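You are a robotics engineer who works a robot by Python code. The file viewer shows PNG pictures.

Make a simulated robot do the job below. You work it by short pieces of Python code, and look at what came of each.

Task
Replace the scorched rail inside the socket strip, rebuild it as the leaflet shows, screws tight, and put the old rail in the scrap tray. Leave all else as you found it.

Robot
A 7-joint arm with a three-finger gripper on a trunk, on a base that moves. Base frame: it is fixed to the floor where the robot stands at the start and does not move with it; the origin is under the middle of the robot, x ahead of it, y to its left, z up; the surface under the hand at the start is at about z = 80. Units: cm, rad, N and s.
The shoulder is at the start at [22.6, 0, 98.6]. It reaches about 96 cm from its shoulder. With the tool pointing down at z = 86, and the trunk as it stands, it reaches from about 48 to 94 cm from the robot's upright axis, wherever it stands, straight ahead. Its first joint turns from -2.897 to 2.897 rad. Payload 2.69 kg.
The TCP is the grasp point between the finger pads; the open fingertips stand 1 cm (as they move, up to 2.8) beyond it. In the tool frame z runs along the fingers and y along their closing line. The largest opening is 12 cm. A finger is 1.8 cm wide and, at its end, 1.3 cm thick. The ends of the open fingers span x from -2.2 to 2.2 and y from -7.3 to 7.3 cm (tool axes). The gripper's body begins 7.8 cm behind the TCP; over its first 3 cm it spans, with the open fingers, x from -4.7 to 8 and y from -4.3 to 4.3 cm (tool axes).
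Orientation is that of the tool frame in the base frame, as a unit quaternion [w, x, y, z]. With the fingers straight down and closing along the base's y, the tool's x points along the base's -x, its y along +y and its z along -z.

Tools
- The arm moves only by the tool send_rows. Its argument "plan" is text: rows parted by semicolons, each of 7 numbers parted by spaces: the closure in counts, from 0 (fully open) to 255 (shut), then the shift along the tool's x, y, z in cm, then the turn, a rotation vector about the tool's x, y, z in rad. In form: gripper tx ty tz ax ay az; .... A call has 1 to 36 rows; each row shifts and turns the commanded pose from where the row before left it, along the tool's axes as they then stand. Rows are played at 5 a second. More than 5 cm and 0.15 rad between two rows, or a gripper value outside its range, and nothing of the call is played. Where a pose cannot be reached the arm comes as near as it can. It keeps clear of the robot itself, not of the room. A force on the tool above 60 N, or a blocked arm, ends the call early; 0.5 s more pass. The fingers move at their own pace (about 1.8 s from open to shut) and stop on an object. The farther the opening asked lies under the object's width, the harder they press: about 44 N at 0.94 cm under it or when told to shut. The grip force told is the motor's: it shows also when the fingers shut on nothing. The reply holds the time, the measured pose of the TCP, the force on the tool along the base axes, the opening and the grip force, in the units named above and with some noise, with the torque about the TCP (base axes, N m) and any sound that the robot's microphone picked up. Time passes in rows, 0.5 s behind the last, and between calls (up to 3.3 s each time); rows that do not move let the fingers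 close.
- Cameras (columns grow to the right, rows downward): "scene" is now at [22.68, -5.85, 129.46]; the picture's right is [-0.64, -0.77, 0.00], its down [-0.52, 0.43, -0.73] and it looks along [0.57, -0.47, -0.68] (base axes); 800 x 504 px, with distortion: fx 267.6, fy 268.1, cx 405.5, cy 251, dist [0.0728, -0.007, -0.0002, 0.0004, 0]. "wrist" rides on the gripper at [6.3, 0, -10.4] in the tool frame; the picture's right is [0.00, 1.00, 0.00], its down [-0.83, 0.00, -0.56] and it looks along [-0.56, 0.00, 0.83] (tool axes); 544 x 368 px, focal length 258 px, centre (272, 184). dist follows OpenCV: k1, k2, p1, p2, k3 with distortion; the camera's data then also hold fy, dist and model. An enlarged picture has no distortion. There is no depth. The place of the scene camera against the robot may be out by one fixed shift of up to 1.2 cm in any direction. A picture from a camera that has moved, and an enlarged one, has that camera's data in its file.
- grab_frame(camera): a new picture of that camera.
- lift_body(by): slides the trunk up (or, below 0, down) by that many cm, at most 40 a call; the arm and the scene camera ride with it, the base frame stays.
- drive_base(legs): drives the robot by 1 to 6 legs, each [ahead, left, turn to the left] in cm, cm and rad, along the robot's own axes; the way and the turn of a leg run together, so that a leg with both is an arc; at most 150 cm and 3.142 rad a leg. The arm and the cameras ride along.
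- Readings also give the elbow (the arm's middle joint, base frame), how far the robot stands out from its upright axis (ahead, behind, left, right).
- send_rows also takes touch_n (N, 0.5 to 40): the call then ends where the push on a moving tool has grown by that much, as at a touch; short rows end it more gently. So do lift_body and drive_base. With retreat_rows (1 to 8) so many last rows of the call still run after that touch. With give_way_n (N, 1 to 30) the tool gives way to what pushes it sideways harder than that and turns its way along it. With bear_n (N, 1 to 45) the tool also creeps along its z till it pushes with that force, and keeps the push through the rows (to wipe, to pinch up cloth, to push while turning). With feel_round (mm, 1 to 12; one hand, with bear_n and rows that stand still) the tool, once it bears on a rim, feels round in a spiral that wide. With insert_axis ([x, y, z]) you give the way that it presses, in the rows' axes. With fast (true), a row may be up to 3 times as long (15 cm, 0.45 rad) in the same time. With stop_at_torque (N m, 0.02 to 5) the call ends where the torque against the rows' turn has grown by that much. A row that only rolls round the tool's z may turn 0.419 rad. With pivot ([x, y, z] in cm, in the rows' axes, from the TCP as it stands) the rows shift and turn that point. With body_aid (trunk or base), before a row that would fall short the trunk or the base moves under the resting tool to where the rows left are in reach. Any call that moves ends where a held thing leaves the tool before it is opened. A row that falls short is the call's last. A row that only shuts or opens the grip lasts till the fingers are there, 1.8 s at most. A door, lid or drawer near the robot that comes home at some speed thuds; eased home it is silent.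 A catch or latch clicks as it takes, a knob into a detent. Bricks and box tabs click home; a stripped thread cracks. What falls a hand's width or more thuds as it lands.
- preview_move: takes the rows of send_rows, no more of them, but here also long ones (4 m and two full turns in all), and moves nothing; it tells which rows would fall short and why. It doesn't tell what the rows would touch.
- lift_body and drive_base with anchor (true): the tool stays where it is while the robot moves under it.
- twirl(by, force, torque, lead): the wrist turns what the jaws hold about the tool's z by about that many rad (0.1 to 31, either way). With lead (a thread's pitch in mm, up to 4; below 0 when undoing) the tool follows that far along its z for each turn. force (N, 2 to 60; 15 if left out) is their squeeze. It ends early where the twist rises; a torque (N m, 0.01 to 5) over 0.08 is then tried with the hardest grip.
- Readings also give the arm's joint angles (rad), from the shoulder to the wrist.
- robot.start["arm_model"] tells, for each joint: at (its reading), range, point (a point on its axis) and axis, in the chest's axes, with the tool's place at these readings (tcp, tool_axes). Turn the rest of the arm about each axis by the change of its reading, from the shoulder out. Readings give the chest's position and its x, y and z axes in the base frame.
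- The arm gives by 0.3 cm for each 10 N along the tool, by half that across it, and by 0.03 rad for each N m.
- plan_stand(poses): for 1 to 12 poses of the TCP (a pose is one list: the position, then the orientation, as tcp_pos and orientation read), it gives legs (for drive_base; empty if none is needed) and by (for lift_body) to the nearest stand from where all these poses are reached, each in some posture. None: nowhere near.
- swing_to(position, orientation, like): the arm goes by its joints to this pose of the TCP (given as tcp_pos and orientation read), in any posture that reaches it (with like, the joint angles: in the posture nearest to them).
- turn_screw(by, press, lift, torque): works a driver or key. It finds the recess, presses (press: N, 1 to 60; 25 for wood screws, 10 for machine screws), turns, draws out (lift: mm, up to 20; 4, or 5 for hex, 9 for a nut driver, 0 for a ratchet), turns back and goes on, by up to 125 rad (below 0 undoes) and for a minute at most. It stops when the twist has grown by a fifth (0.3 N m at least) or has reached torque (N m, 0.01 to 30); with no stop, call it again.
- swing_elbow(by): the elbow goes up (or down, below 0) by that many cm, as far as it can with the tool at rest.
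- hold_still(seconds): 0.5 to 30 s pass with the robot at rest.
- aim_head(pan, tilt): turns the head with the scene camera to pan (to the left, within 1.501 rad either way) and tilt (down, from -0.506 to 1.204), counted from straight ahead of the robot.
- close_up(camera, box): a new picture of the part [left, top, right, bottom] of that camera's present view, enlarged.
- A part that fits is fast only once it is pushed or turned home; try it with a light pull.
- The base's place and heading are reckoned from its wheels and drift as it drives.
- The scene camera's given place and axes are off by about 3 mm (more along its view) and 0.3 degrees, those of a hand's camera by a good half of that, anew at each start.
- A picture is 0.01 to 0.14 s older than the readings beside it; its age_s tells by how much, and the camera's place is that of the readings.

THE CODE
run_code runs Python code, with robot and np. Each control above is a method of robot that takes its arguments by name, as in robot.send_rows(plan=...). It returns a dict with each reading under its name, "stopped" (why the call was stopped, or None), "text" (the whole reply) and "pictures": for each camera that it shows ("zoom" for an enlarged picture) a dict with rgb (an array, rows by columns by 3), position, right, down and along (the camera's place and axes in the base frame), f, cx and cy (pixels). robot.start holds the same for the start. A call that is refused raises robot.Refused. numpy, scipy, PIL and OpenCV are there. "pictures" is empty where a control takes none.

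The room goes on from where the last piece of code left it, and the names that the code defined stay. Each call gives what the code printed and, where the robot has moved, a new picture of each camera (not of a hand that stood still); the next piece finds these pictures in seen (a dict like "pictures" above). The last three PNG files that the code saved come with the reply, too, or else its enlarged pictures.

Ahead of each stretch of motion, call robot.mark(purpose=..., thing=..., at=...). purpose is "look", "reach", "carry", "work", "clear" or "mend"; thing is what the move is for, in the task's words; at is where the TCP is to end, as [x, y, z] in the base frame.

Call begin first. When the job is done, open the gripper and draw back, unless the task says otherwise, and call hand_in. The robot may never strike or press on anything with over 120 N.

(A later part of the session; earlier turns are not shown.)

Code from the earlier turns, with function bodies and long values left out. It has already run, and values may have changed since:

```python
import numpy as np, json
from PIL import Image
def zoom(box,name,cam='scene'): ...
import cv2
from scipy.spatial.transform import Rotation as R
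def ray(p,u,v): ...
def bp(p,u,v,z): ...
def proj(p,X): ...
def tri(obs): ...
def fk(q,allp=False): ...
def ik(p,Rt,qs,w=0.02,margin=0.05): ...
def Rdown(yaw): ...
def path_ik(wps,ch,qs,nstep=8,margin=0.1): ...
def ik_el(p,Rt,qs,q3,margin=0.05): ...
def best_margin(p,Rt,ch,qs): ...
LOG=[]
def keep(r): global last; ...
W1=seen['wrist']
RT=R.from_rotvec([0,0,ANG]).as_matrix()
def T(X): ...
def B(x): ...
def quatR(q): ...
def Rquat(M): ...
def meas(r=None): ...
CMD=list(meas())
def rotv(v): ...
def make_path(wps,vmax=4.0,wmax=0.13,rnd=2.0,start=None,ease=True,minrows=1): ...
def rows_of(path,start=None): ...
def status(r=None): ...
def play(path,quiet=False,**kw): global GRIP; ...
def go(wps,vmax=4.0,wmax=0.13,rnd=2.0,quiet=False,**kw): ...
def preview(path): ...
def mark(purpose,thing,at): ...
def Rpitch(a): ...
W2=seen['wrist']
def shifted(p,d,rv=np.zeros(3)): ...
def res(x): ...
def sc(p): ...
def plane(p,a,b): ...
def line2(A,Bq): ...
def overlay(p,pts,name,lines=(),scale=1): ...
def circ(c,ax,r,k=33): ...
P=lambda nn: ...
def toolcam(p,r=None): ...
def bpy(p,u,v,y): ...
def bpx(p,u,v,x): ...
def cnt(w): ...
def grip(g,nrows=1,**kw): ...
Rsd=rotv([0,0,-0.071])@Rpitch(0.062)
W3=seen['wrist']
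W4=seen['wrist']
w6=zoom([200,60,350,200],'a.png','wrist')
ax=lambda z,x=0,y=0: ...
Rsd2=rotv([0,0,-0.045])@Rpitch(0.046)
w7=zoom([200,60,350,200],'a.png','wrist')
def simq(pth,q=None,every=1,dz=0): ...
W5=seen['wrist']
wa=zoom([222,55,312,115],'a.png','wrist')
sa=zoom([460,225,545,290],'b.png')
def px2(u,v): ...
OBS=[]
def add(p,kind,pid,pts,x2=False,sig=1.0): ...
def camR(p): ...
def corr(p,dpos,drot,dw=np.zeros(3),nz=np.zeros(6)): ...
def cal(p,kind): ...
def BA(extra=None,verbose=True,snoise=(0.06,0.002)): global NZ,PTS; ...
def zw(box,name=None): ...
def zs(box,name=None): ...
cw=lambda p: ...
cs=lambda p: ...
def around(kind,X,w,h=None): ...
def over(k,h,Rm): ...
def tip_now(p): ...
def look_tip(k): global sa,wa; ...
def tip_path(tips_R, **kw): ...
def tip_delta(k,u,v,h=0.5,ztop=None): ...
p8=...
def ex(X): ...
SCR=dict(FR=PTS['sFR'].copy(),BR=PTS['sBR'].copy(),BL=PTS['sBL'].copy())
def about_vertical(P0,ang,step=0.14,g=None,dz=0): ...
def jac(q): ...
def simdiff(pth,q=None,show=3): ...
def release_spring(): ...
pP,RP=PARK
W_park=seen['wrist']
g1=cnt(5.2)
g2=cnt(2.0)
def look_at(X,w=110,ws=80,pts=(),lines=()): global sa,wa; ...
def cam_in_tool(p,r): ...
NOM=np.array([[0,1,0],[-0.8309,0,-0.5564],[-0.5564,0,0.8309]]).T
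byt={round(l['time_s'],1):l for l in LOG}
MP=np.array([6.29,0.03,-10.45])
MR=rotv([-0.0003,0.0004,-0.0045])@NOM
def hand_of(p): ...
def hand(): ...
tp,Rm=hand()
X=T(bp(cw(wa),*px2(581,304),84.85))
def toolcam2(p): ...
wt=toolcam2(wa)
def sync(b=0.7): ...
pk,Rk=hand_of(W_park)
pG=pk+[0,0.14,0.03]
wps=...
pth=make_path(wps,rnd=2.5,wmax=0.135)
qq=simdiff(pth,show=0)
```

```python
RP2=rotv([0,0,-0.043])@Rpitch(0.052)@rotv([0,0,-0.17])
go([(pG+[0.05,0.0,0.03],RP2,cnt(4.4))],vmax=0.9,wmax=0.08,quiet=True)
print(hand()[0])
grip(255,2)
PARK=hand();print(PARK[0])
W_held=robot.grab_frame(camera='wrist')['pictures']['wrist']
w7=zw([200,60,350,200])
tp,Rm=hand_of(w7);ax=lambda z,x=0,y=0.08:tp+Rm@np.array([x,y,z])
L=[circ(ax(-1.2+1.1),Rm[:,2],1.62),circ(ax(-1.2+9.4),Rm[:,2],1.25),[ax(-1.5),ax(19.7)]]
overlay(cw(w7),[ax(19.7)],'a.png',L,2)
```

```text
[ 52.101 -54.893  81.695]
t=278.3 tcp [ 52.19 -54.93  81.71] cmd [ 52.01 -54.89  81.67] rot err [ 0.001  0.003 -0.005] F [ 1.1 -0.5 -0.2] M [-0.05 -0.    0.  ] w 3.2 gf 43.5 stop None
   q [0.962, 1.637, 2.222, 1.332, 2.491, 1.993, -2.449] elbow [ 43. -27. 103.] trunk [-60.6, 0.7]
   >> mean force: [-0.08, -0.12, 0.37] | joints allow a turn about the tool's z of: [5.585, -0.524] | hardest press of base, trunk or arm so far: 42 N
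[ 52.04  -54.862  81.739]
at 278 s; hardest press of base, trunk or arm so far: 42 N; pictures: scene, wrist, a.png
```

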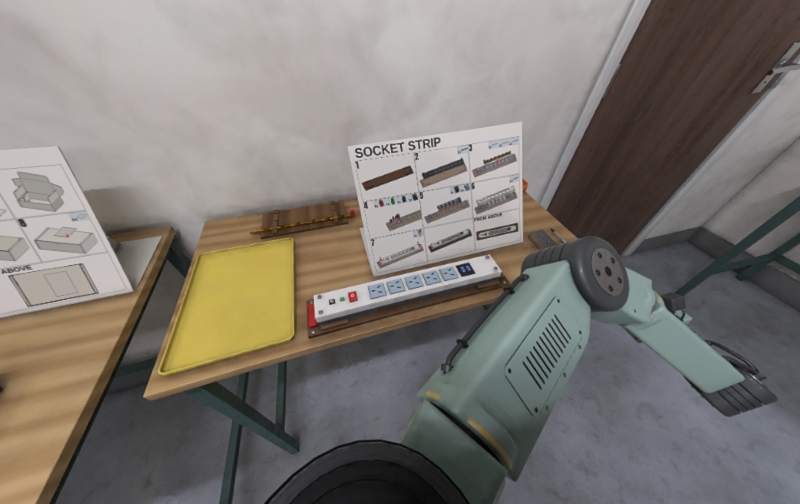

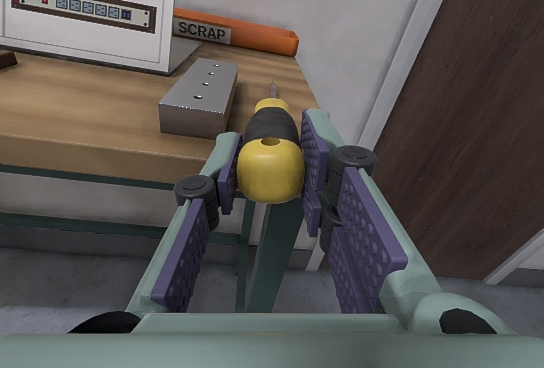

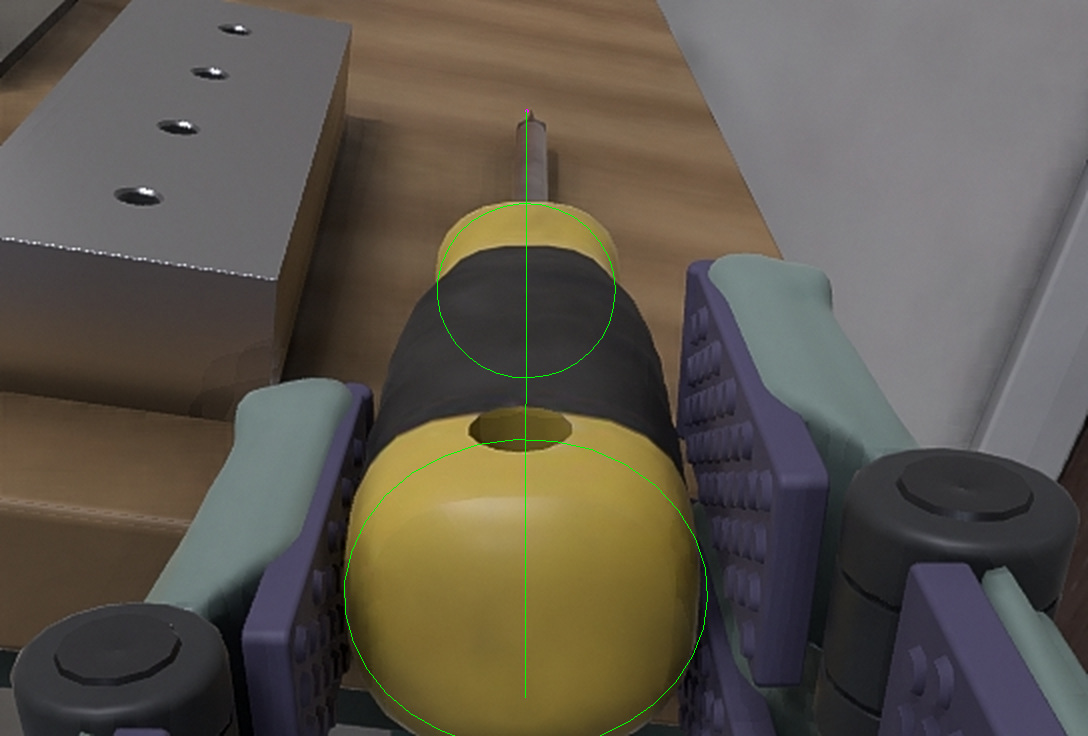

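```python
sync()
TIP=np.array([-0.27,0.1,19.62])
def tip_pose(X,yaw): Rm=Rdown(yaw);return np.array(X)-Rm@TIP,Rm
goal,Rg=tip_pose(SCR['FR']+[0,0,0.2+0.6],0.93)
wps=[(CMD[0]+[0.3,0,3.5],None),((54,-52.5,95),rotv([0,0,-0.1])@Rpitch(0.45)),((57.5,-42,105),rotv([0,0,-0.7])@Rpitch(1.25)),(goal+[0,-2,1.2],Rdown(1.3)),(goal,Rg)]
pth=make_path(wps,rnd=3,wmax=0.135);print([ (p+Rm@TIP).round(1).tolist() for p,Rm,g in pth[::2]])
mark('carry','screwdriver',goal)
play(pth);sync()
def tip_now(p):
    tp,Rm=hand_of(p);return tp+Rm@TIP
look_tip('FR')
```

```text
[[71.8, -55.9, 82.2], [72.0, -55.3, 85.0], [71.2, -54.2, 86.0], [69.4, -52.7, 85.3], [66.7, -50.5, 85.1], [63.5, -47.5, 85.7], [61.4, -44.4, 86.2], [60.7, -41.7, 86.2], [60.1, -38.6, 86.3], [59.9, -35.2, 86.4], [59.9, -32.3, 86.4], [60.0, -31.0, 85.6]]
t=283.6 tcp [ 60.2  -30.85 105.03] cmd [ 59.92 -30.99 105.06] rot err [-0.001  0.002 -0.005] F [ 0.2  0.1 -1.8] M [ 0.06 -0.01 -0.01] w 3.2 gf 43.8 stop None
   q [-0.068, 1.904, 1.222, 1.574, 1.215, 1.897, 0.593] elbow [ 59.   3. 116.] trunk [-60.6, 0.7]
   >> joints allow a turn about the tool's z of: [2.443, -3.665] | hardest press of base, trunk or arm so far: 42 N
tip-screw [0.142 0.086 0.634]
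at 284 s; hardest press of base, trunk or arm so far: 42 N; pictures: scene, wrist, a.png, b.png
```

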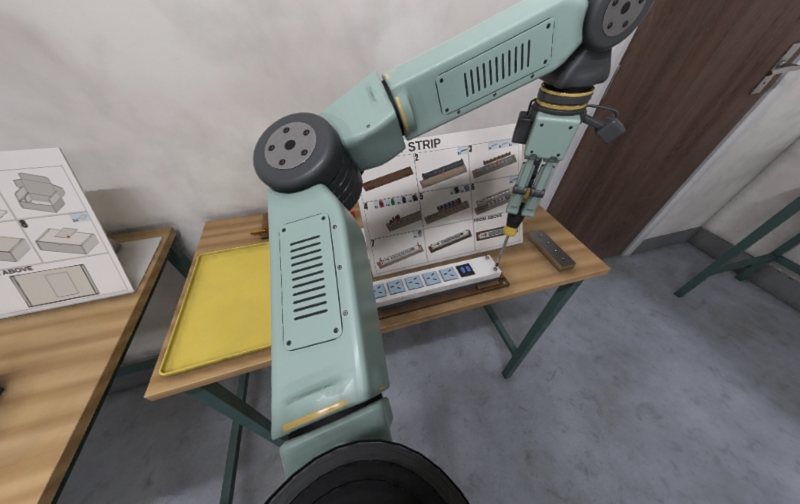

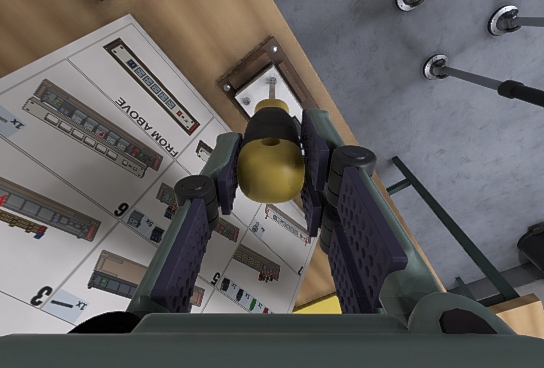

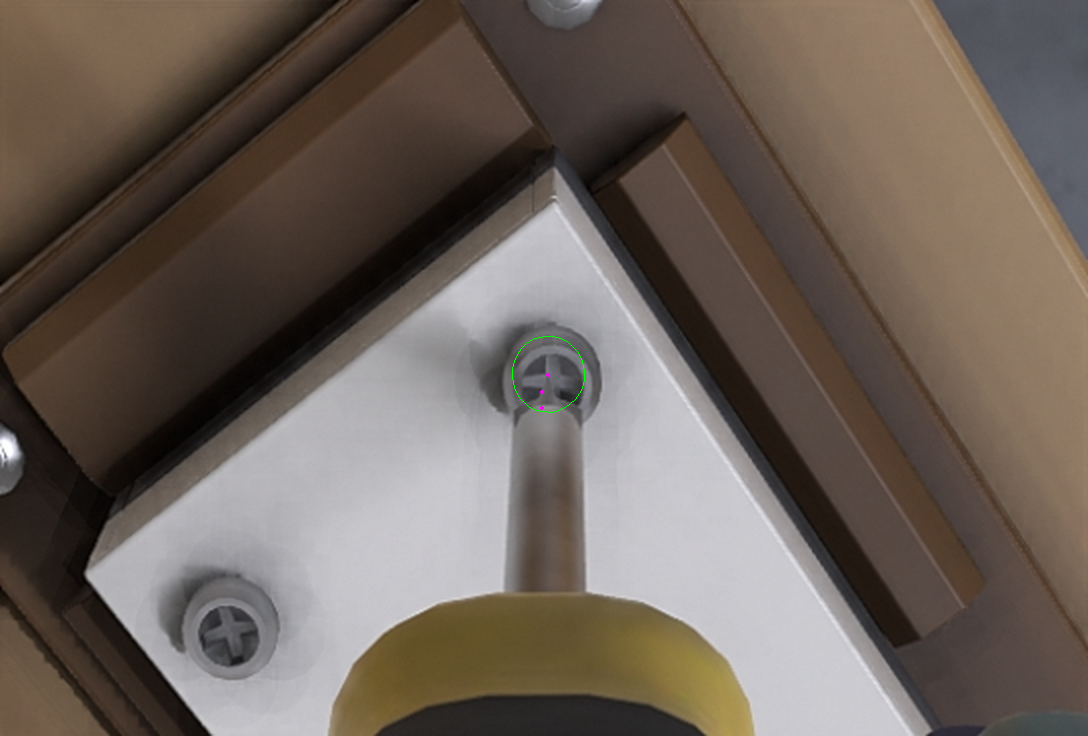

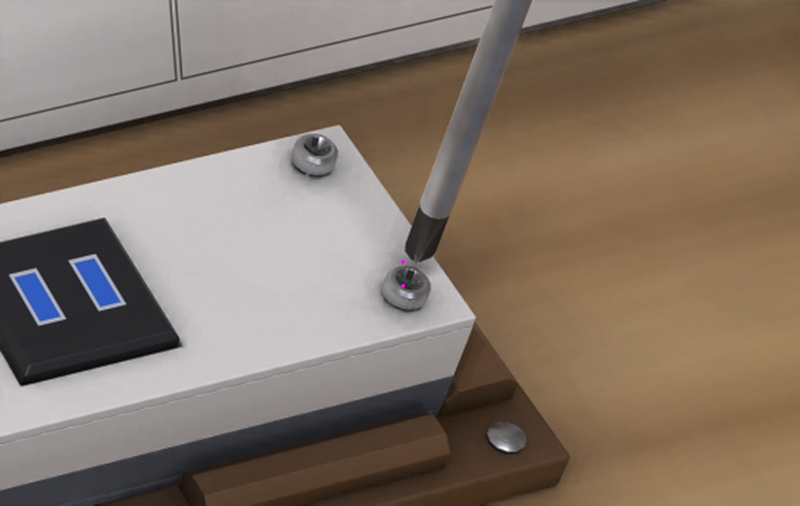

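```python
TIP=np.array([-0.2,0.145,19.62])
def prow(rows,quiet=False,**kw):
    """rows: (dz along tool z, roll) about the tip"""
    txt='; '.join('255 0 0 %.4f 0 0 %.5f'%(dz,a) for dz,a in rows)
    r=keep(robot.send_rows(plan=txt,pivot=[float(x) for x in TIP],**kw))
    tp=CMD[0]+CMD[1]@TIP+CMD[1][:,2]*sum(dz for dz,a in rows);CMD[1]=CMD[1]@rotv([0,0,sum(a for dz,a in rows)]);CMD[0]=tp-CMD[1]@TIP
    if r['stopped']: CMD[0],CMD[1]=hand()
    if not quiet: status()
    return r
def roll_rows(a,step):
    N=int(np.ceil(abs(a)/step))+1;w=np.ones(N);w[0]=w[-1]=0.5;return [(0,a*x/w.sum()) for x in w]
dl=tip_delta('FR',551,380,h=0.15,ztop=84.84)
mark('work','screw',CMD[0]+dl+[0,0,-0.75])
go([(CMD[0]+dl,None),(CMD[0]+dl+[0,0,-0.75],None)],vmax=0.3,rnd=0)
print('tip',tip_now(robot.grab_frame(camera='wrist')['pictures']['wrist']))
```

```text
screw [ 59.988 -30.694  84.84 ] delta [-0.079 -0.039 -0.285]
t=284.9 tcp [ 60.11 -30.92 104.18] cmd [ 59.99 -30.93 103.86] rot err [ 0.    -0.003 -0.002] F [0.1 0.9 4.2] M [ 0.07 -0.08  0.01] w 3.2 gf 43.5 stop None
   q [-0.072, 1.895, 1.23, 1.597, 1.223, 1.883, 0.585] elbow [ 59.   3. 115.] trunk [-60.6, 0.7]
   >> joints allow a turn about the tool's z of: [2.443, -3.665] | hardest press of base, trunk or arm so far: 42 N
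tip [ 59.939 -30.693  84.52 ]
at 285 s; hardest press of base, trunk or arm so far: 42 N; pictures: scene, wrist
```

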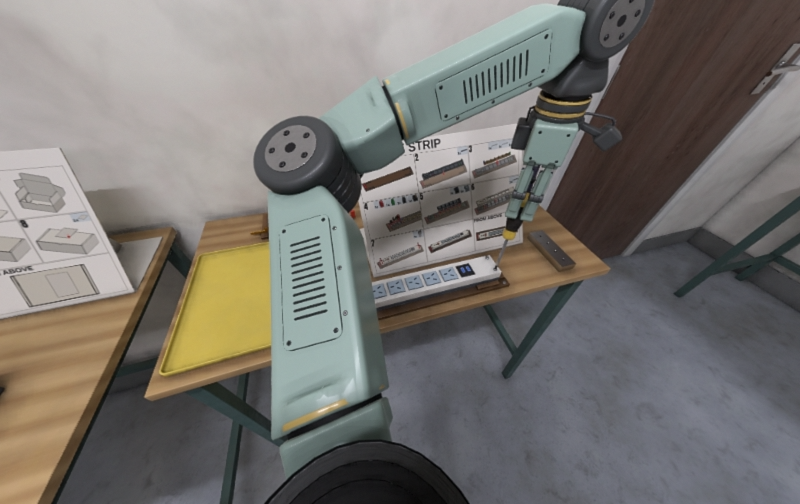

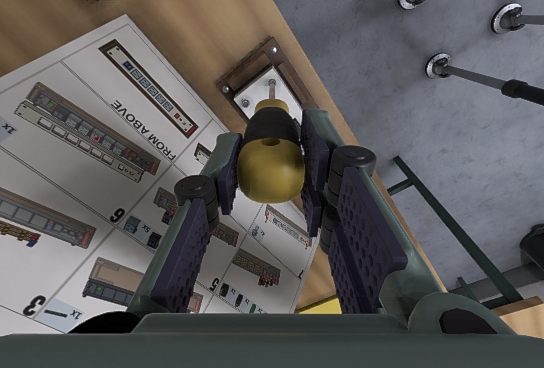

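```python
try:
    prow(roll_rows(-np.pi,0.3))
except robot.Refused as e: print(e)
look_tip('FR')
```

```text
t=287.7 tcp [ 60.21 -30.42 104.29] cmd [ 60.   -30.43 103.86] rot err [-0.007 -0.011  0.005] F [2.5 0.  4.6] M [-0.04 -0.3   0.  ] w 3.2 gf 43.9 stop None
   q [-0.133, 2.025, 1.339, 1.616, 1.107, 1.752, -2.508] elbow [ 57.   5. 119.] trunk [-60.6, 0.7]
   >> joints allow a turn about the tool's z of: [5.585, -0.524] | hardest press of base, trunk or arm so far: 42 N
tip-screw [-0.093 -0.105  0.021]
at 288 s; hardest press of base, trunk or arm so far: 42 N; pictures: scene, wrist, a.png, b.png
```

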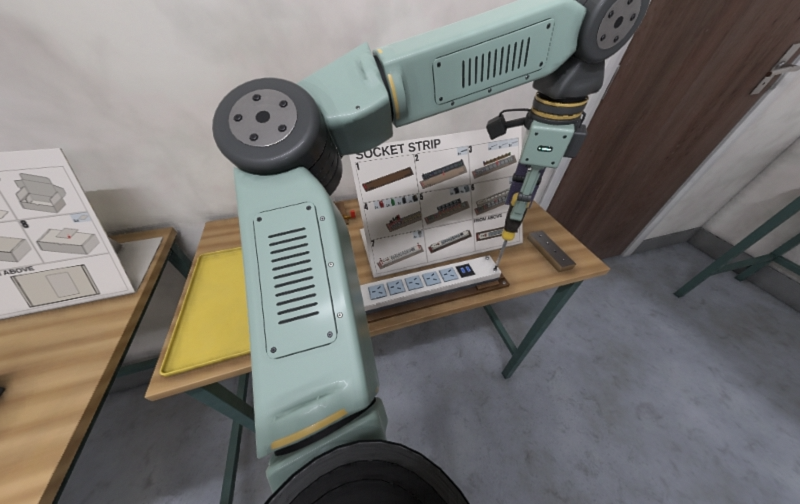

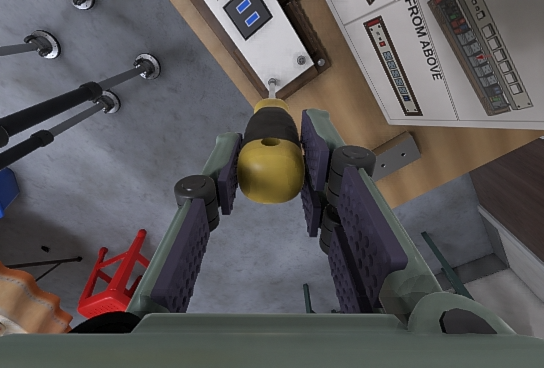

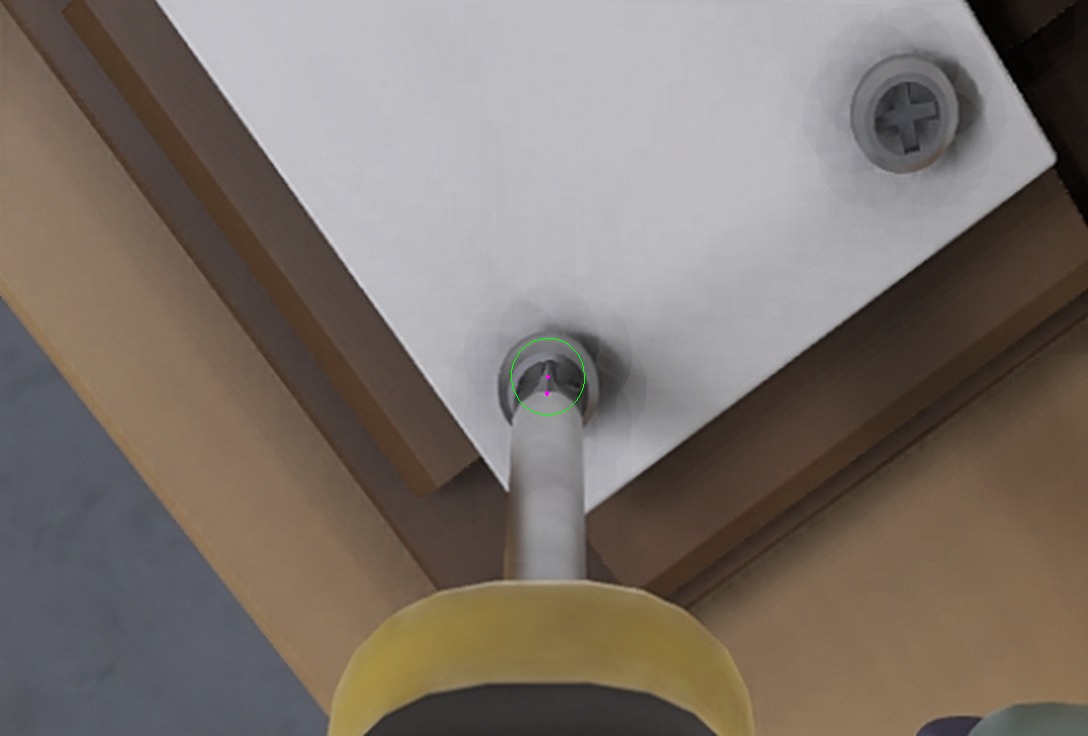

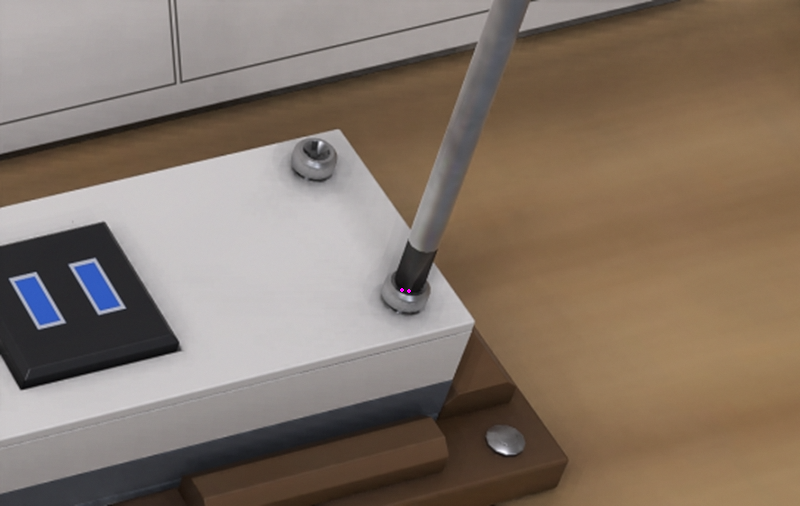

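```python
def cycle(stroke=-1.5*np.pi,rise=0.06,lift=0.72,shift=None,quiet=True,extra=0.04):
    back=roll_rows(-stroke-np.sign(stroke)*extra,0.41);fw=roll_rows(stroke+np.sign(stroke)*extra,0.33)
    rows=[(-lift*0.6,0),(-lift*0.4,0)]+back+[((lift-rise)*0.6,0),((lift-rise)*0.4,0)]+fw
    if shift is not None:
        play([(CMD[0]+shift,CMD[1].copy(),255)],quiet=True)
    r=prow(rows,quiet=True)
    p=robot.grab_frame(camera='wrist')['pictures']['wrist']
    print('t=%.1f'%r['time_s'],'tip',tip_now(p).round(2),'F',T(r['wrist_force']).round(1),'M',T(r['torque']).round(2),'q',r['joint angles'][:2],r['joint angles'][5:],r['stopped'] or '',[l for l in r['text'].split('\n') if 'sound' in l or 'lean' in l or 'click' in l or 'heard' in l])
    return r
cycle(shift=np.array([0.1,0,0]))
cycle()
look_tip('FR')
```

```text
t=295.2 tip [ 59.97 -30.74  84.56] F [ 0.6 -0.6  6.4] M [-0.18 -0.09 -0.03] q [-0.136, 2.047] [1.735, -2.492]  []
t=302.2 tip [ 59.86 -30.71  84.67] F [-0.  -1.2  7.6] M [-0.04 -0.18  0.01] q [-0.134, 2.053] [1.733, -2.491]  []
tip-screw [-0.139  0.004  0.026]
at 302 s; hardest press of base, trunk or arm so far: 42 N; pictures: scene, wrist, a.png, b.png
```

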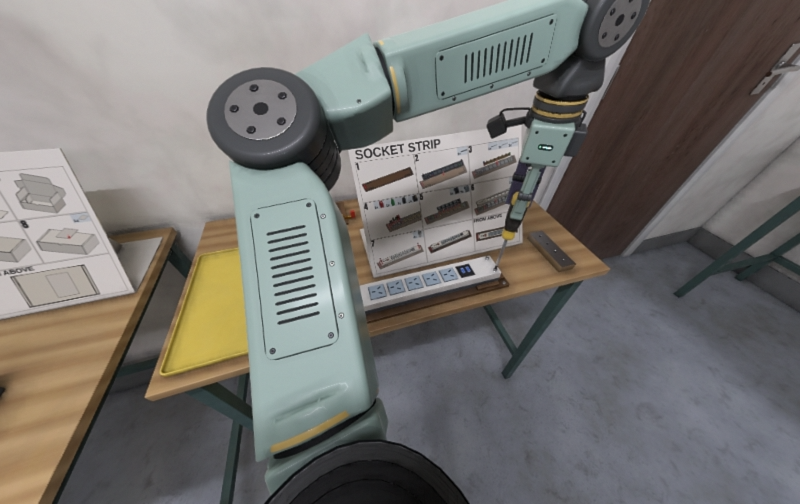

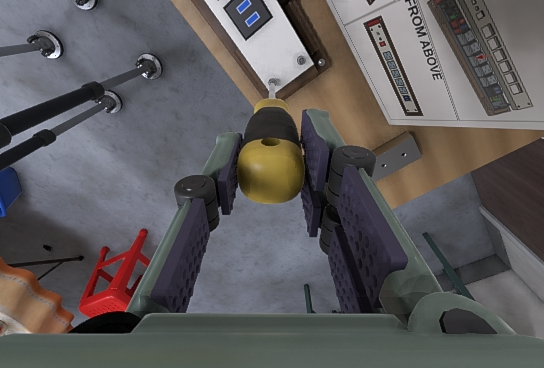

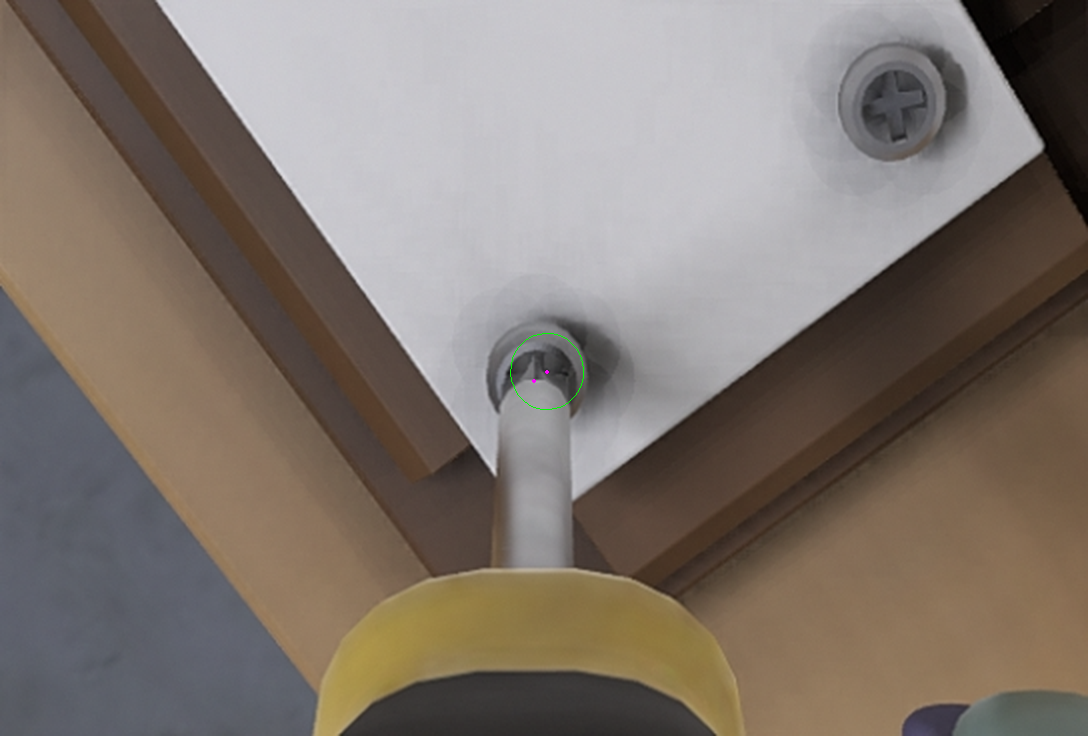

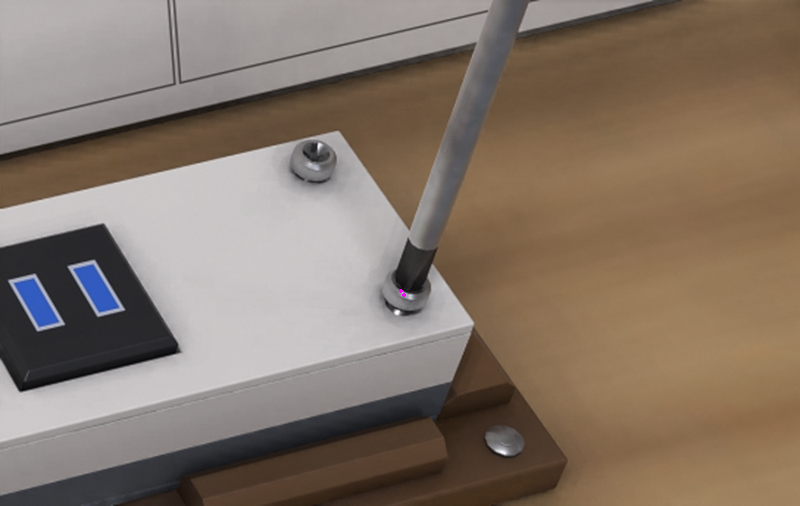

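```python
def match(img,tpl):
    g=lambda a:cv2.cvtColor(a,cv2.COLOR_RGB2GRAY).astype(np.float32)
    m=cv2.matchTemplate(g(img),g(tpl),cv2.TM_CCOEFF_NORMED);_,mx,_,(x,y)=cv2.minMaxLoc(m)
    sub=lambda a,b,c:0.5*(a-c)/(a-2*b+c+1e-9)
    dx=sub(m[y,x-1],m[y,x],m[y,x+1]) if 0<x<m.shape[1]-1 else 0;dy=sub(m[y-1,x],m[y,x],m[y+1,x]) if 0<y<m.shape[0]-1 else 0
    return np.array([x+dx,y+dy]),mx
class Riser:
    def __init__(s,k,pd,pr,half=(22,22),halfr=(40,30)):
        s.k=k;s.box=around('s',SCR[k]+[0,0,1],70);s.z=zs(s.box);im=s.z['rgb']
        Xd=pd;u,v=proj(cs(s.z),B(Xd)).astype(int);s.td=im[v-half[1]:v+half[1],u-half[0]:u+half[0]].copy();s.od=np.array([u-half[0],v-half[1]])
        u2,v2=proj(cs(s.z),B(pr)).astype(int);s.tr=im[v2-halfr[1]:v2+halfr[1],u2-halfr[0]:u2+halfr[0]].copy();s.orf=np.array([u2-halfr[0],v2-halfr[1]])
        s.up=proj(cs(s.z),B(Xd+[0,0,1]))-proj(cs(s.z),B(Xd));s.ims=[im]
    def rise(s):
        im=zs(s.box)['rgb'];s.ims.append(im)
        def loc(t,o):
            x0,y0=max(o[0]-45,0),max(o[1]-60,0);p,m=match(im[y0:o[1]+t.shape[0]+45,x0:o[0]+t.shape[1]+45],t);return p+[x0,y0]-o,m
        a,m1=loc(s.td,s.od);b,m2=loc(s.tr,s.orf);d=a-b
        return d@s.up/(s.up@s.up),np.cross(np.r_[s.up,0],np.r_[d,0])[2]/(s.up@s.up),min(m1,m2)
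RS=Riser('FR',SCR['FR']+[0,0,1.45],PTS['rivFR'])
Image.fromarray(np.hstack([RS.td,RS.tr[:44]])).resize((496,176)).save('c.png')
prev=0
for i in range(4):
    r=cycle(rise=0.065,shift=np.array([0.05,-0.03,0]) if i==0 else None)
    h,side,m=RS.rise();print('   rise %.3f side %.3f match %.2f'%(h,side,m))
    if h-prev<0.03 or h-prev>0.12 or r['stopped']: break
    prev=h
look_tip('FR')
```

```text
t=309.6 tip [ 59.92 -30.66  84.71] F [-0.6  0.5  4.7] M [-0.1   0.06 -0.01] q [-0.131, 2.018] [1.765, -2.503]  []
   rise 0.078 side -0.063 match 0.99
t=316.5 tip [ 60.05 -30.65  84.57] F [-0.5  1.1  5. ] M [ 0.02  0.11 -0.02] q [-0.126, 2.042] [1.751, -2.492]  []
   rise 0.090 side -0.030 match 0.99
tip-screw [ 0.042  0.059 -0.076]
at 316 s; hardest press of base, trunk or arm so far: 42 N; pictures: scene, wrist, c.png, a.png, b.png
```

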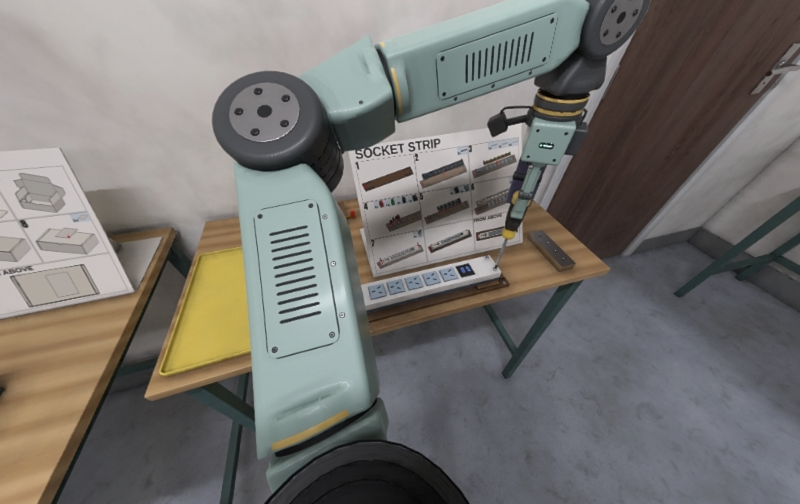

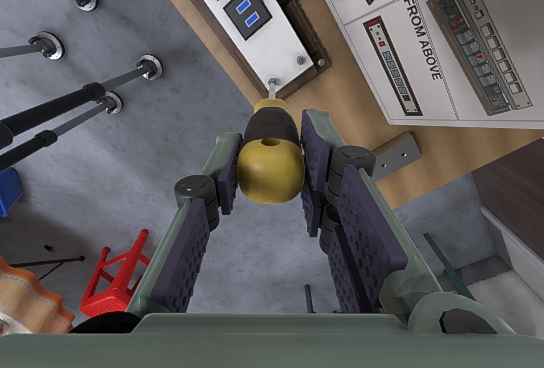

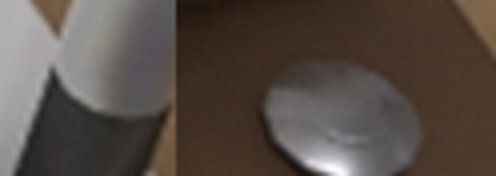

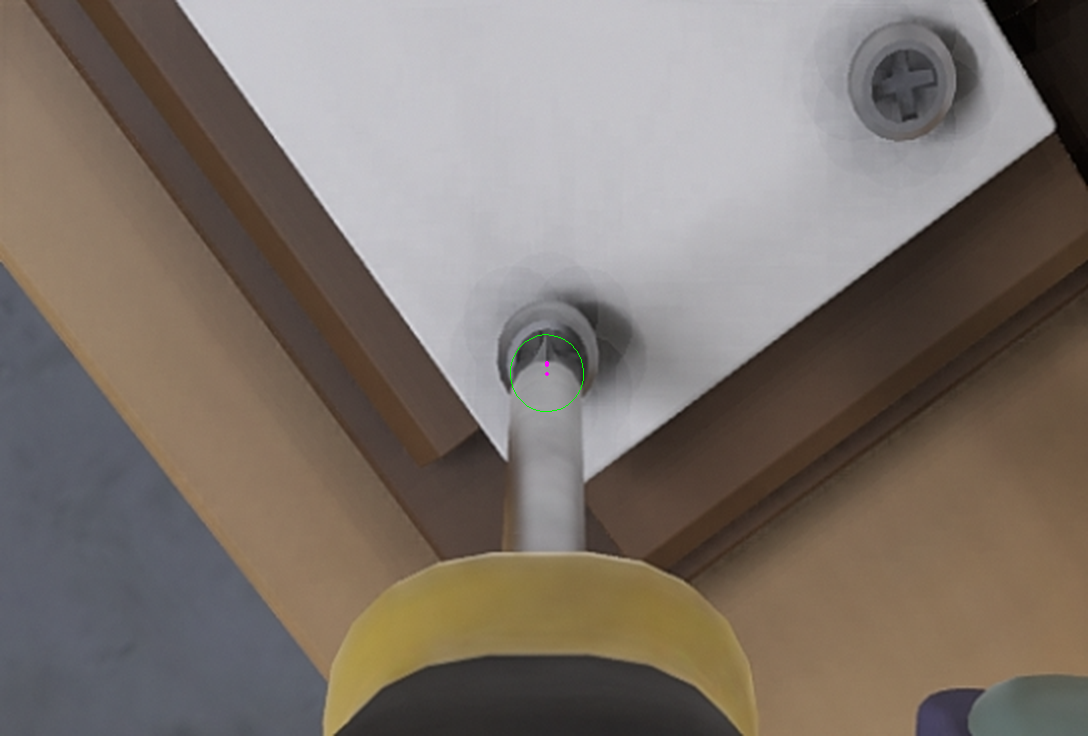

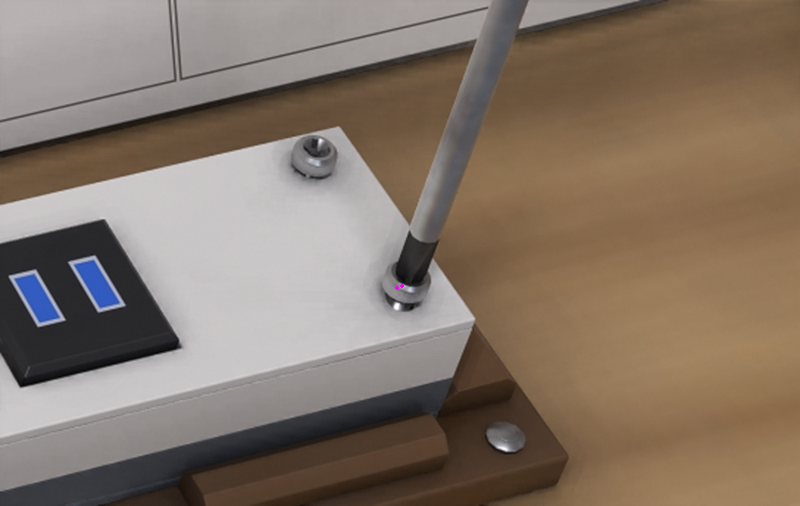

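```python
def strip_view(RS,name='c.png',c=None):
    out=[]
    for im in RS.ims[-6:]:
        x0,y0=max(RS.orf[0]-45,0),max(RS.orf[1]-60,0);p,m=match(im[y0:RS.orf[1]+105,x0:RS.orf[0]+125],RS.tr);b=p+[x0,y0]-RS.orf
        u,v=proj(cs(RS.z),B(SCR[RS.k]))+b
        M=np.array([[4,0,-4*(u-32)],[0,4,-4*(v-60)]],float);out.append(cv2.warpAffine(im,M,(256,400),flags=cv2.INTER_CUBIC))
    o=np.hstack(out);o[::40,::3]=(255,0,255);Image.fromarray(o).save(name)
strip_view(RS)
```

```text
at 316 s; hardest press of base, trunk or arm so far: 42 N; pictures: c.png
```

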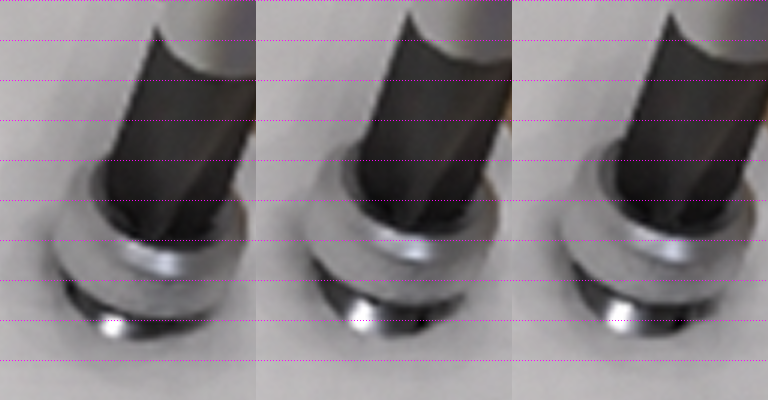

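```python
def yaw_of(Rm): return np.arctan2(-Rm[1,0],-Rm[0,0])
def hop(dxy,dz_end,droll,lift=1.3):
    """lift the tip out, shift it and roll by droll (tool z), end dz_end above the present aim"""
    tp0=CMD[0]+CMD[1]@TIP;R0=CMD[1].copy();out=[]
    for f in (0.25,0.6,1.0): out.append((tp0+[0,0,lift*f],R0))
    N=max(int(np.ceil(abs(droll)/0.41))+1,int(np.ceil(np.linalg.norm(dxy)/3.5))+2,4);w=np.ones(N);w[0]=w[-1]=0.5;s=np.cumsum(w)/w.sum()
    for f in s: out.append((tp0+np.array([dxy[0]*f,dxy[1]*f,lift]),R0@rotv([0,0,droll*f])))
    out.append((tp0+np.array([dxy[0],dxy[1],dz_end]),out[-1][1]))
    return [(p-Rm@TIP,Rm,255) for p,Rm in out]
print(yaw_of(CMD[1])%(2*np.pi))
pth=hop((SCR['BR']-SCR['FR'])[:2],-0.3+0.5+0.3,4.54)
mark('reach','screw',pth[-1][0])
play(pth,fast=True)
look_tip('BR')
```

```text
4.070356019755473
t=320.2 tcp [ 64.   -30.63 104.68] cmd [ 63.7  -30.77 104.61] rot err [0.001 0.006 0.004] F [ 0.2  0.5 -0.4] M [-0.01 -0.03  0.03] w 3.2 gf 43.5 stop None
   q [-0.059, 1.887, 1.244, 1.477, 1.264, 1.909, 2.093] elbow [ 59.   3. 115.] trunk [-60.6, 0.7]
   >> joints allow a turn about the tool's z of: [0.873, -5.061] | hardest press of base, trunk or arm so far: 42 N
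tip-screw [-0.01   0.133  0.312]
at 320 s; hardest press of base, trunk or arm so far: 42 N; pictures: scene, wrist, a.png, b.png
```

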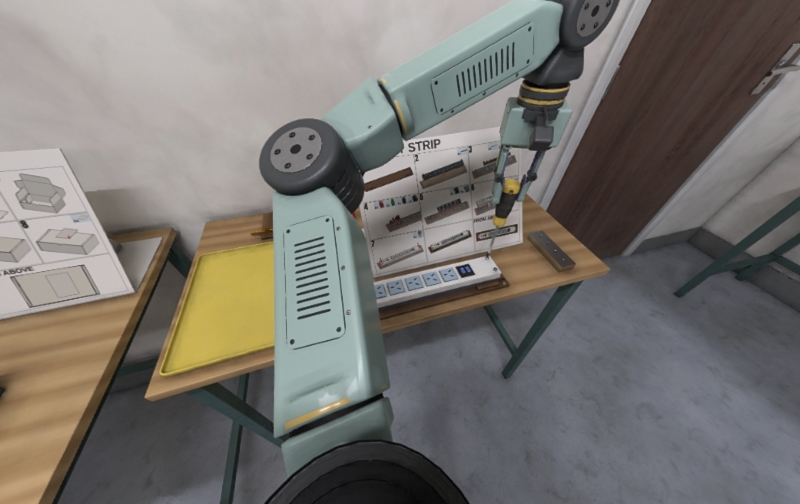

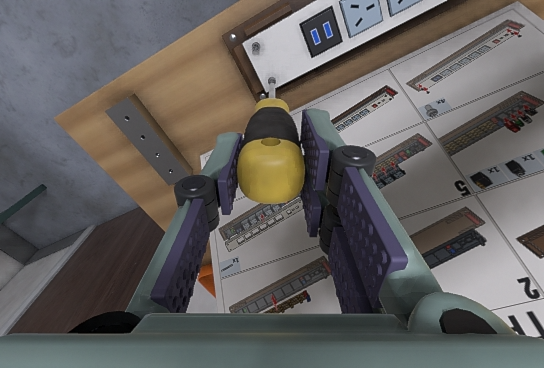

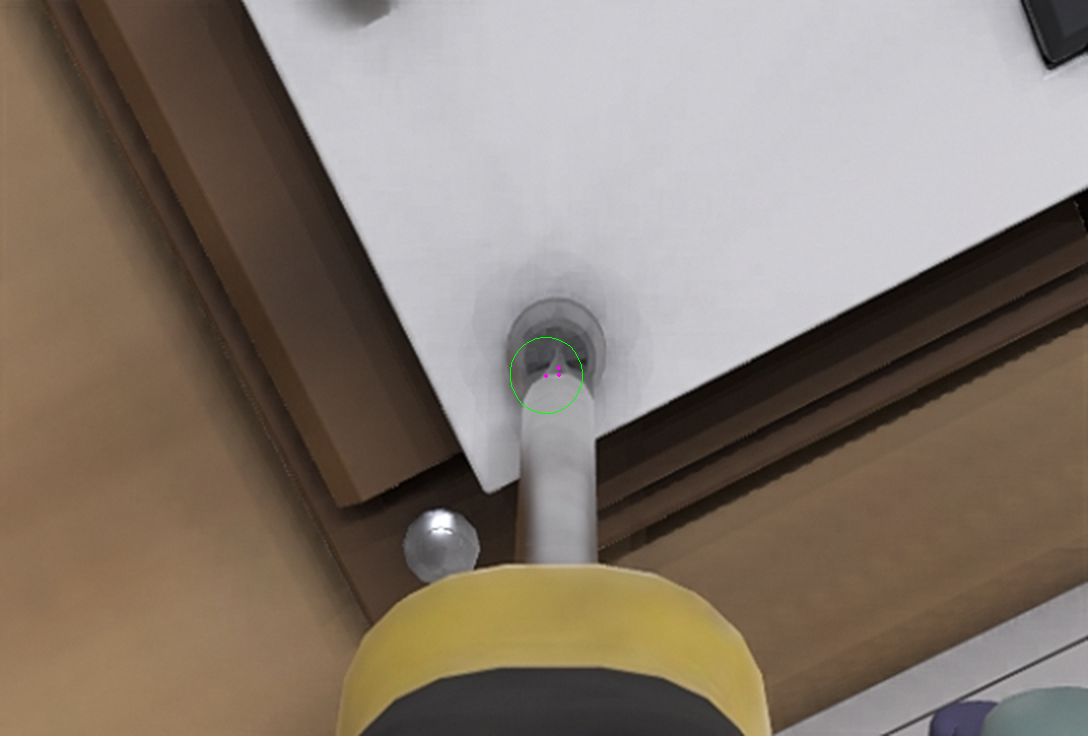

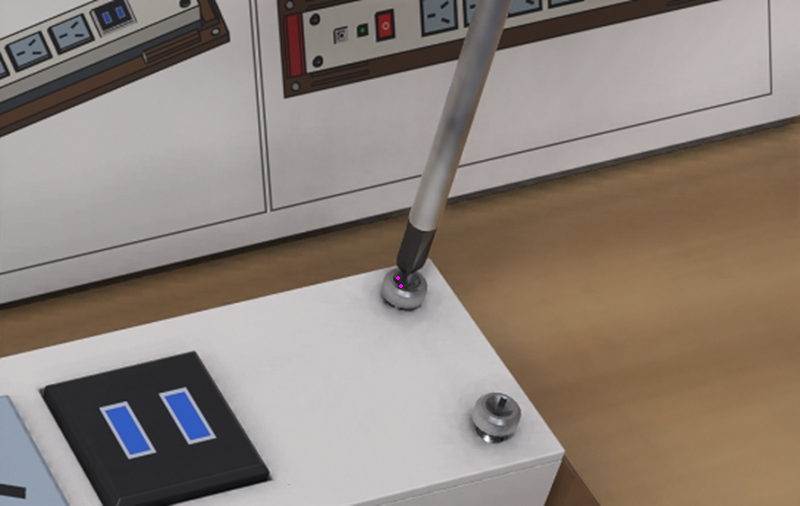

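```python
def head_riser(k,h):
    return Riser(k,SCR[k]+[0,0,h+1.15],PTS['rivFR'] if k[1]=='R' else PTS['rivBL'])
mark('work','screw',CMD[0]+[0,0,-0.75])
prow([(0.4,0),(0.35,0)]+roll_rows(-1.5*np.pi,0.33))
RS=Riser('BR',SCR['BR']+[0,0,1.3],PTS['sFR']+[0,0,0.2])
prev=0
for i in range(5):
    r=cycle(rise=0.06 if i<4 else 0.02)
    h,side,m=RS.rise();print('   rise %.3f side %.3f match %.2f'%(h,side,m))
    if r['stopped'] or h-prev>0.16 or (i<3 and h-prev<0.015): break
    prev=h
strip_view(RS)
look_tip('BR')
```

```text
t=324.5 tcp [ 63.87 -30.46 104.27] cmd [ 63.9  -30.48 103.86] rot err [ 0.    -0.003  0.003] F [1.  0.1 6.9] M [-0.01 -0.11  0.01] w 3.2 gf 44.0 stop None
   q [-0.12, 2.079, 1.442, 1.496, 1.072, 1.716, -2.541] elbow [ 56.   4. 121.] trunk [-60.6, 0.7]
   >> joints allow a turn about the tool's z of: [5.585, -0.524] | hardest press of base, trunk or arm so far: 42 N
t=331.6 tip [ 63.67 -30.81  84.72] F [-0.4  0.2  6.5] M [-0.02  0.04 -0.01] q [-0.108, 2.03] [1.763, -2.559]  []
   rise 0.065 side 0.006 match 0.98
t=338.6 tip [ 63.7  -30.73  84.64] F [ 0.6 -0.2  7.2] M [-0.06 -0.06 -0.02] q [-0.11, 2.059] [1.737, -2.546]  []
   rise 0.128 side 0.019 match 0.98
t=345.6 tip [ 63.78 -30.73  84.87] F [1.1 0.4 8. ] M [ 0.08 -0.06 -0.01] q [-0.108, 2.037] [1.763, -2.552]  []
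   rise 0.167 side -0.041 match 0.97
t=352.6 tip [ 63.99 -30.78  84.84] F [ 1.  -0.9  8.5] M [-0.01 -0.22 -0.01] q [-0.117, 2.058] [1.738, -2.55]  []
   rise 0.107 side -0.029 match 0.98
t=359.7 tip [ 63.82 -30.58  84.66] F [-0.8 -0.1  0. ] M [ 0.04 -0.01 -0.02] q [-0.106, 2.018] [1.773, -2.428] stopped in row 33: the held thing left the tool; the commanded pose is now the measured one []
   rise 1.234 side 0.024 match 0.69
tip-screw [0.02  0.15  0.014]
at 360 s; hardest press of base, trunk or arm so far: 42 N; pictures: scene, wrist, c.png, a.png, b.png
```

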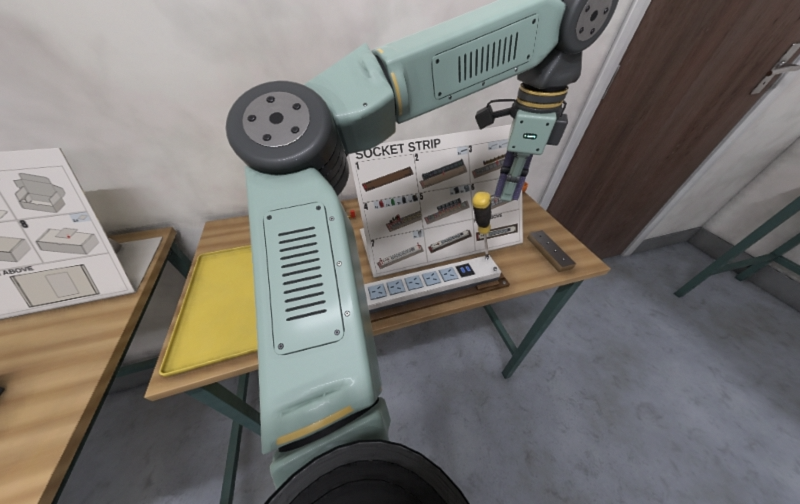

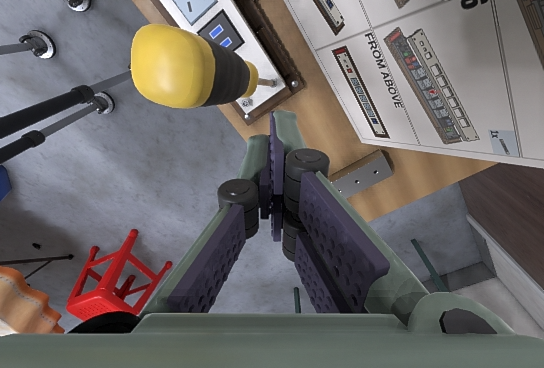

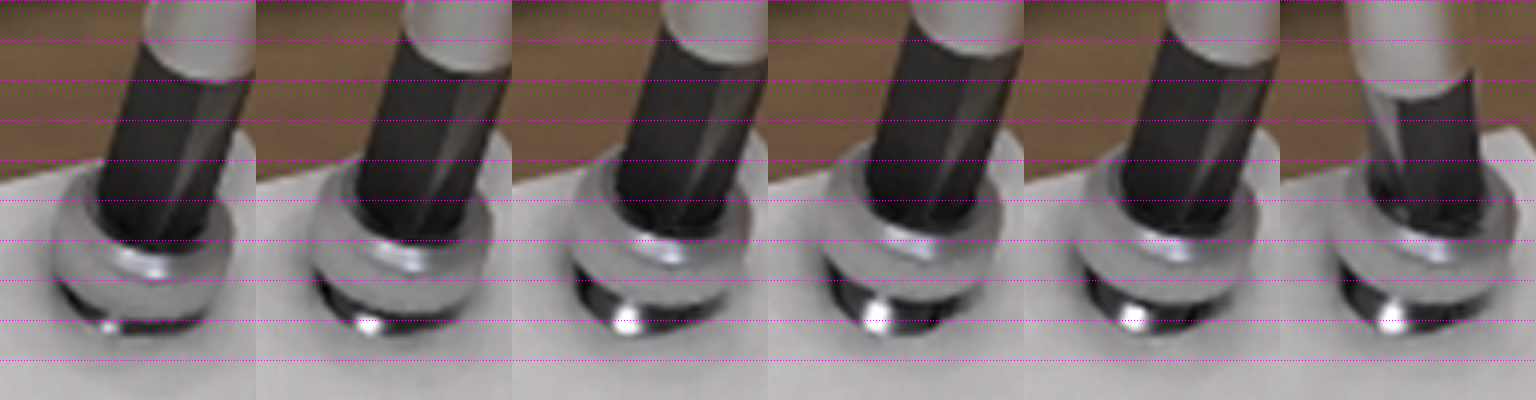

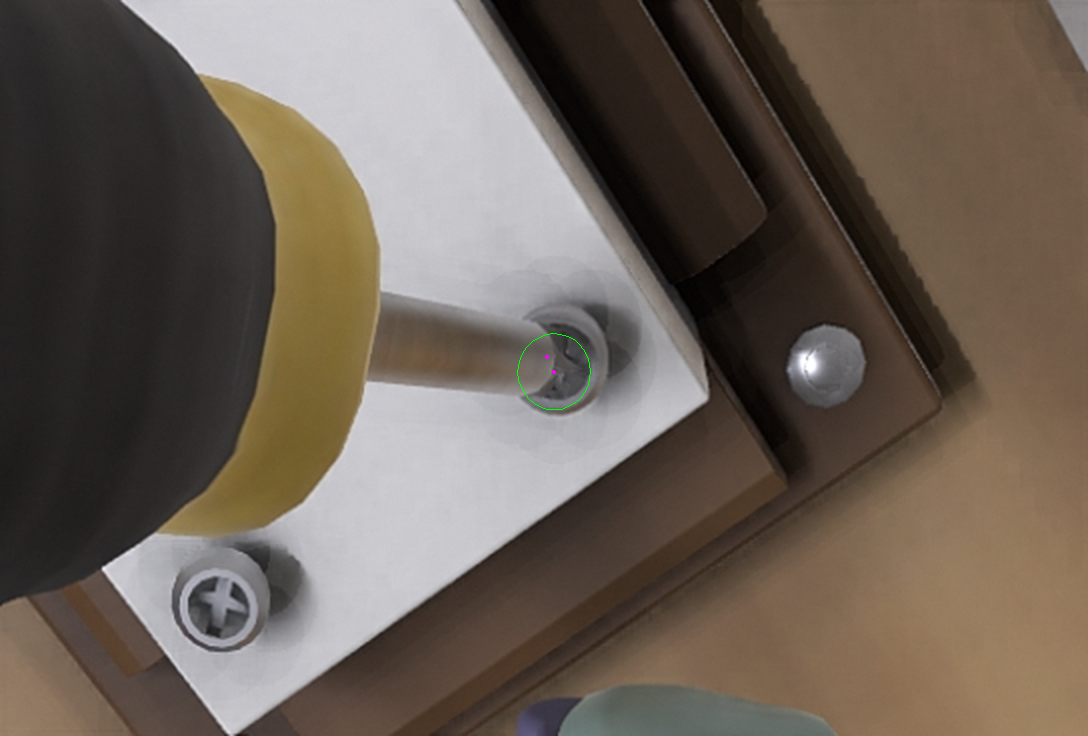

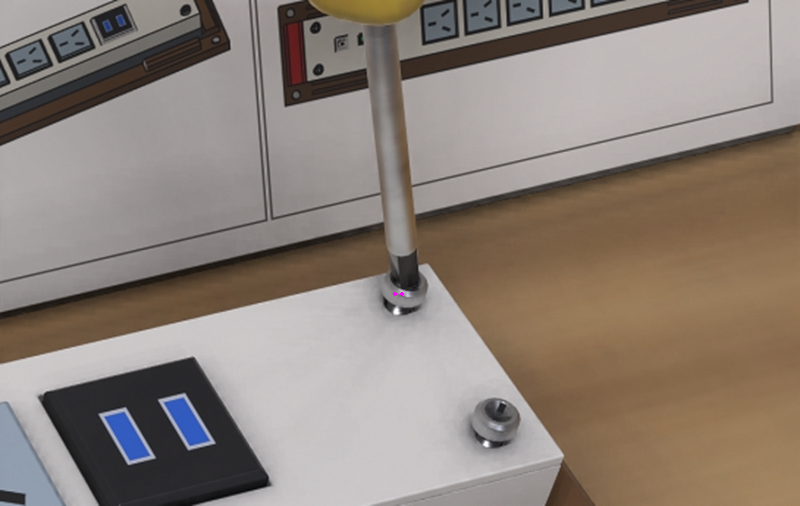

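```python
print(last['text'])
Wn=robot.grab_frame(camera='wrist');print(Wn['text']);Wn=Wn['pictures']['wrist']
Sn=robot.grab_frame(camera='scene')['pictures']['scene']
Image.fromarray(Wn['rgb']).save('a.png');Image.fromarray(Sn['rgb']).save('b.png')
sn=zs([420,150,600,310],'c.png')
```

```text
time_s: 359.7
tcp_pos: [47.64, -52.43, 104.21]
orientation: [0.001, 0.96, 0.281, 0.001]
wrist_force: [-0.8, 0.2, 0.0]
torque: [0.03, -0.02, -0.02]
gripper_width: 0.0
grip_force: 35.8
joint angles: [-0.106, 2.018, 1.384, 1.492, 1.133, 1.773, -2.428]
elbow: [54.64, -17.95, 119.11]
joints allow a turn about the tool's z of: [5.411, -0.524]
trunk travel left (down, up): [-60.7, 0.6]
robot x, y, heading: [3.3, 2.65, -0.382]
stands out: [67.5, 30.6, 30.6, 39.3]
chest position: [15.04, -2.15, 102.96]
chest axes: [[0.928, -0.3726, -0.0001], [0.3726, 0.928, 0.0], [0.0, 0.0, 1.0]]
head pan, tilt: [-0.3, 0.801]
hardest press of base, trunk or arm so far: 42 N
stopped in row 33: the held thing left the tool; the commanded pose is now the measured one
taken
at 360 s; hardest press of base, trunk or arm so far: 42 N; pictures: a.png, b.png, c.png
```

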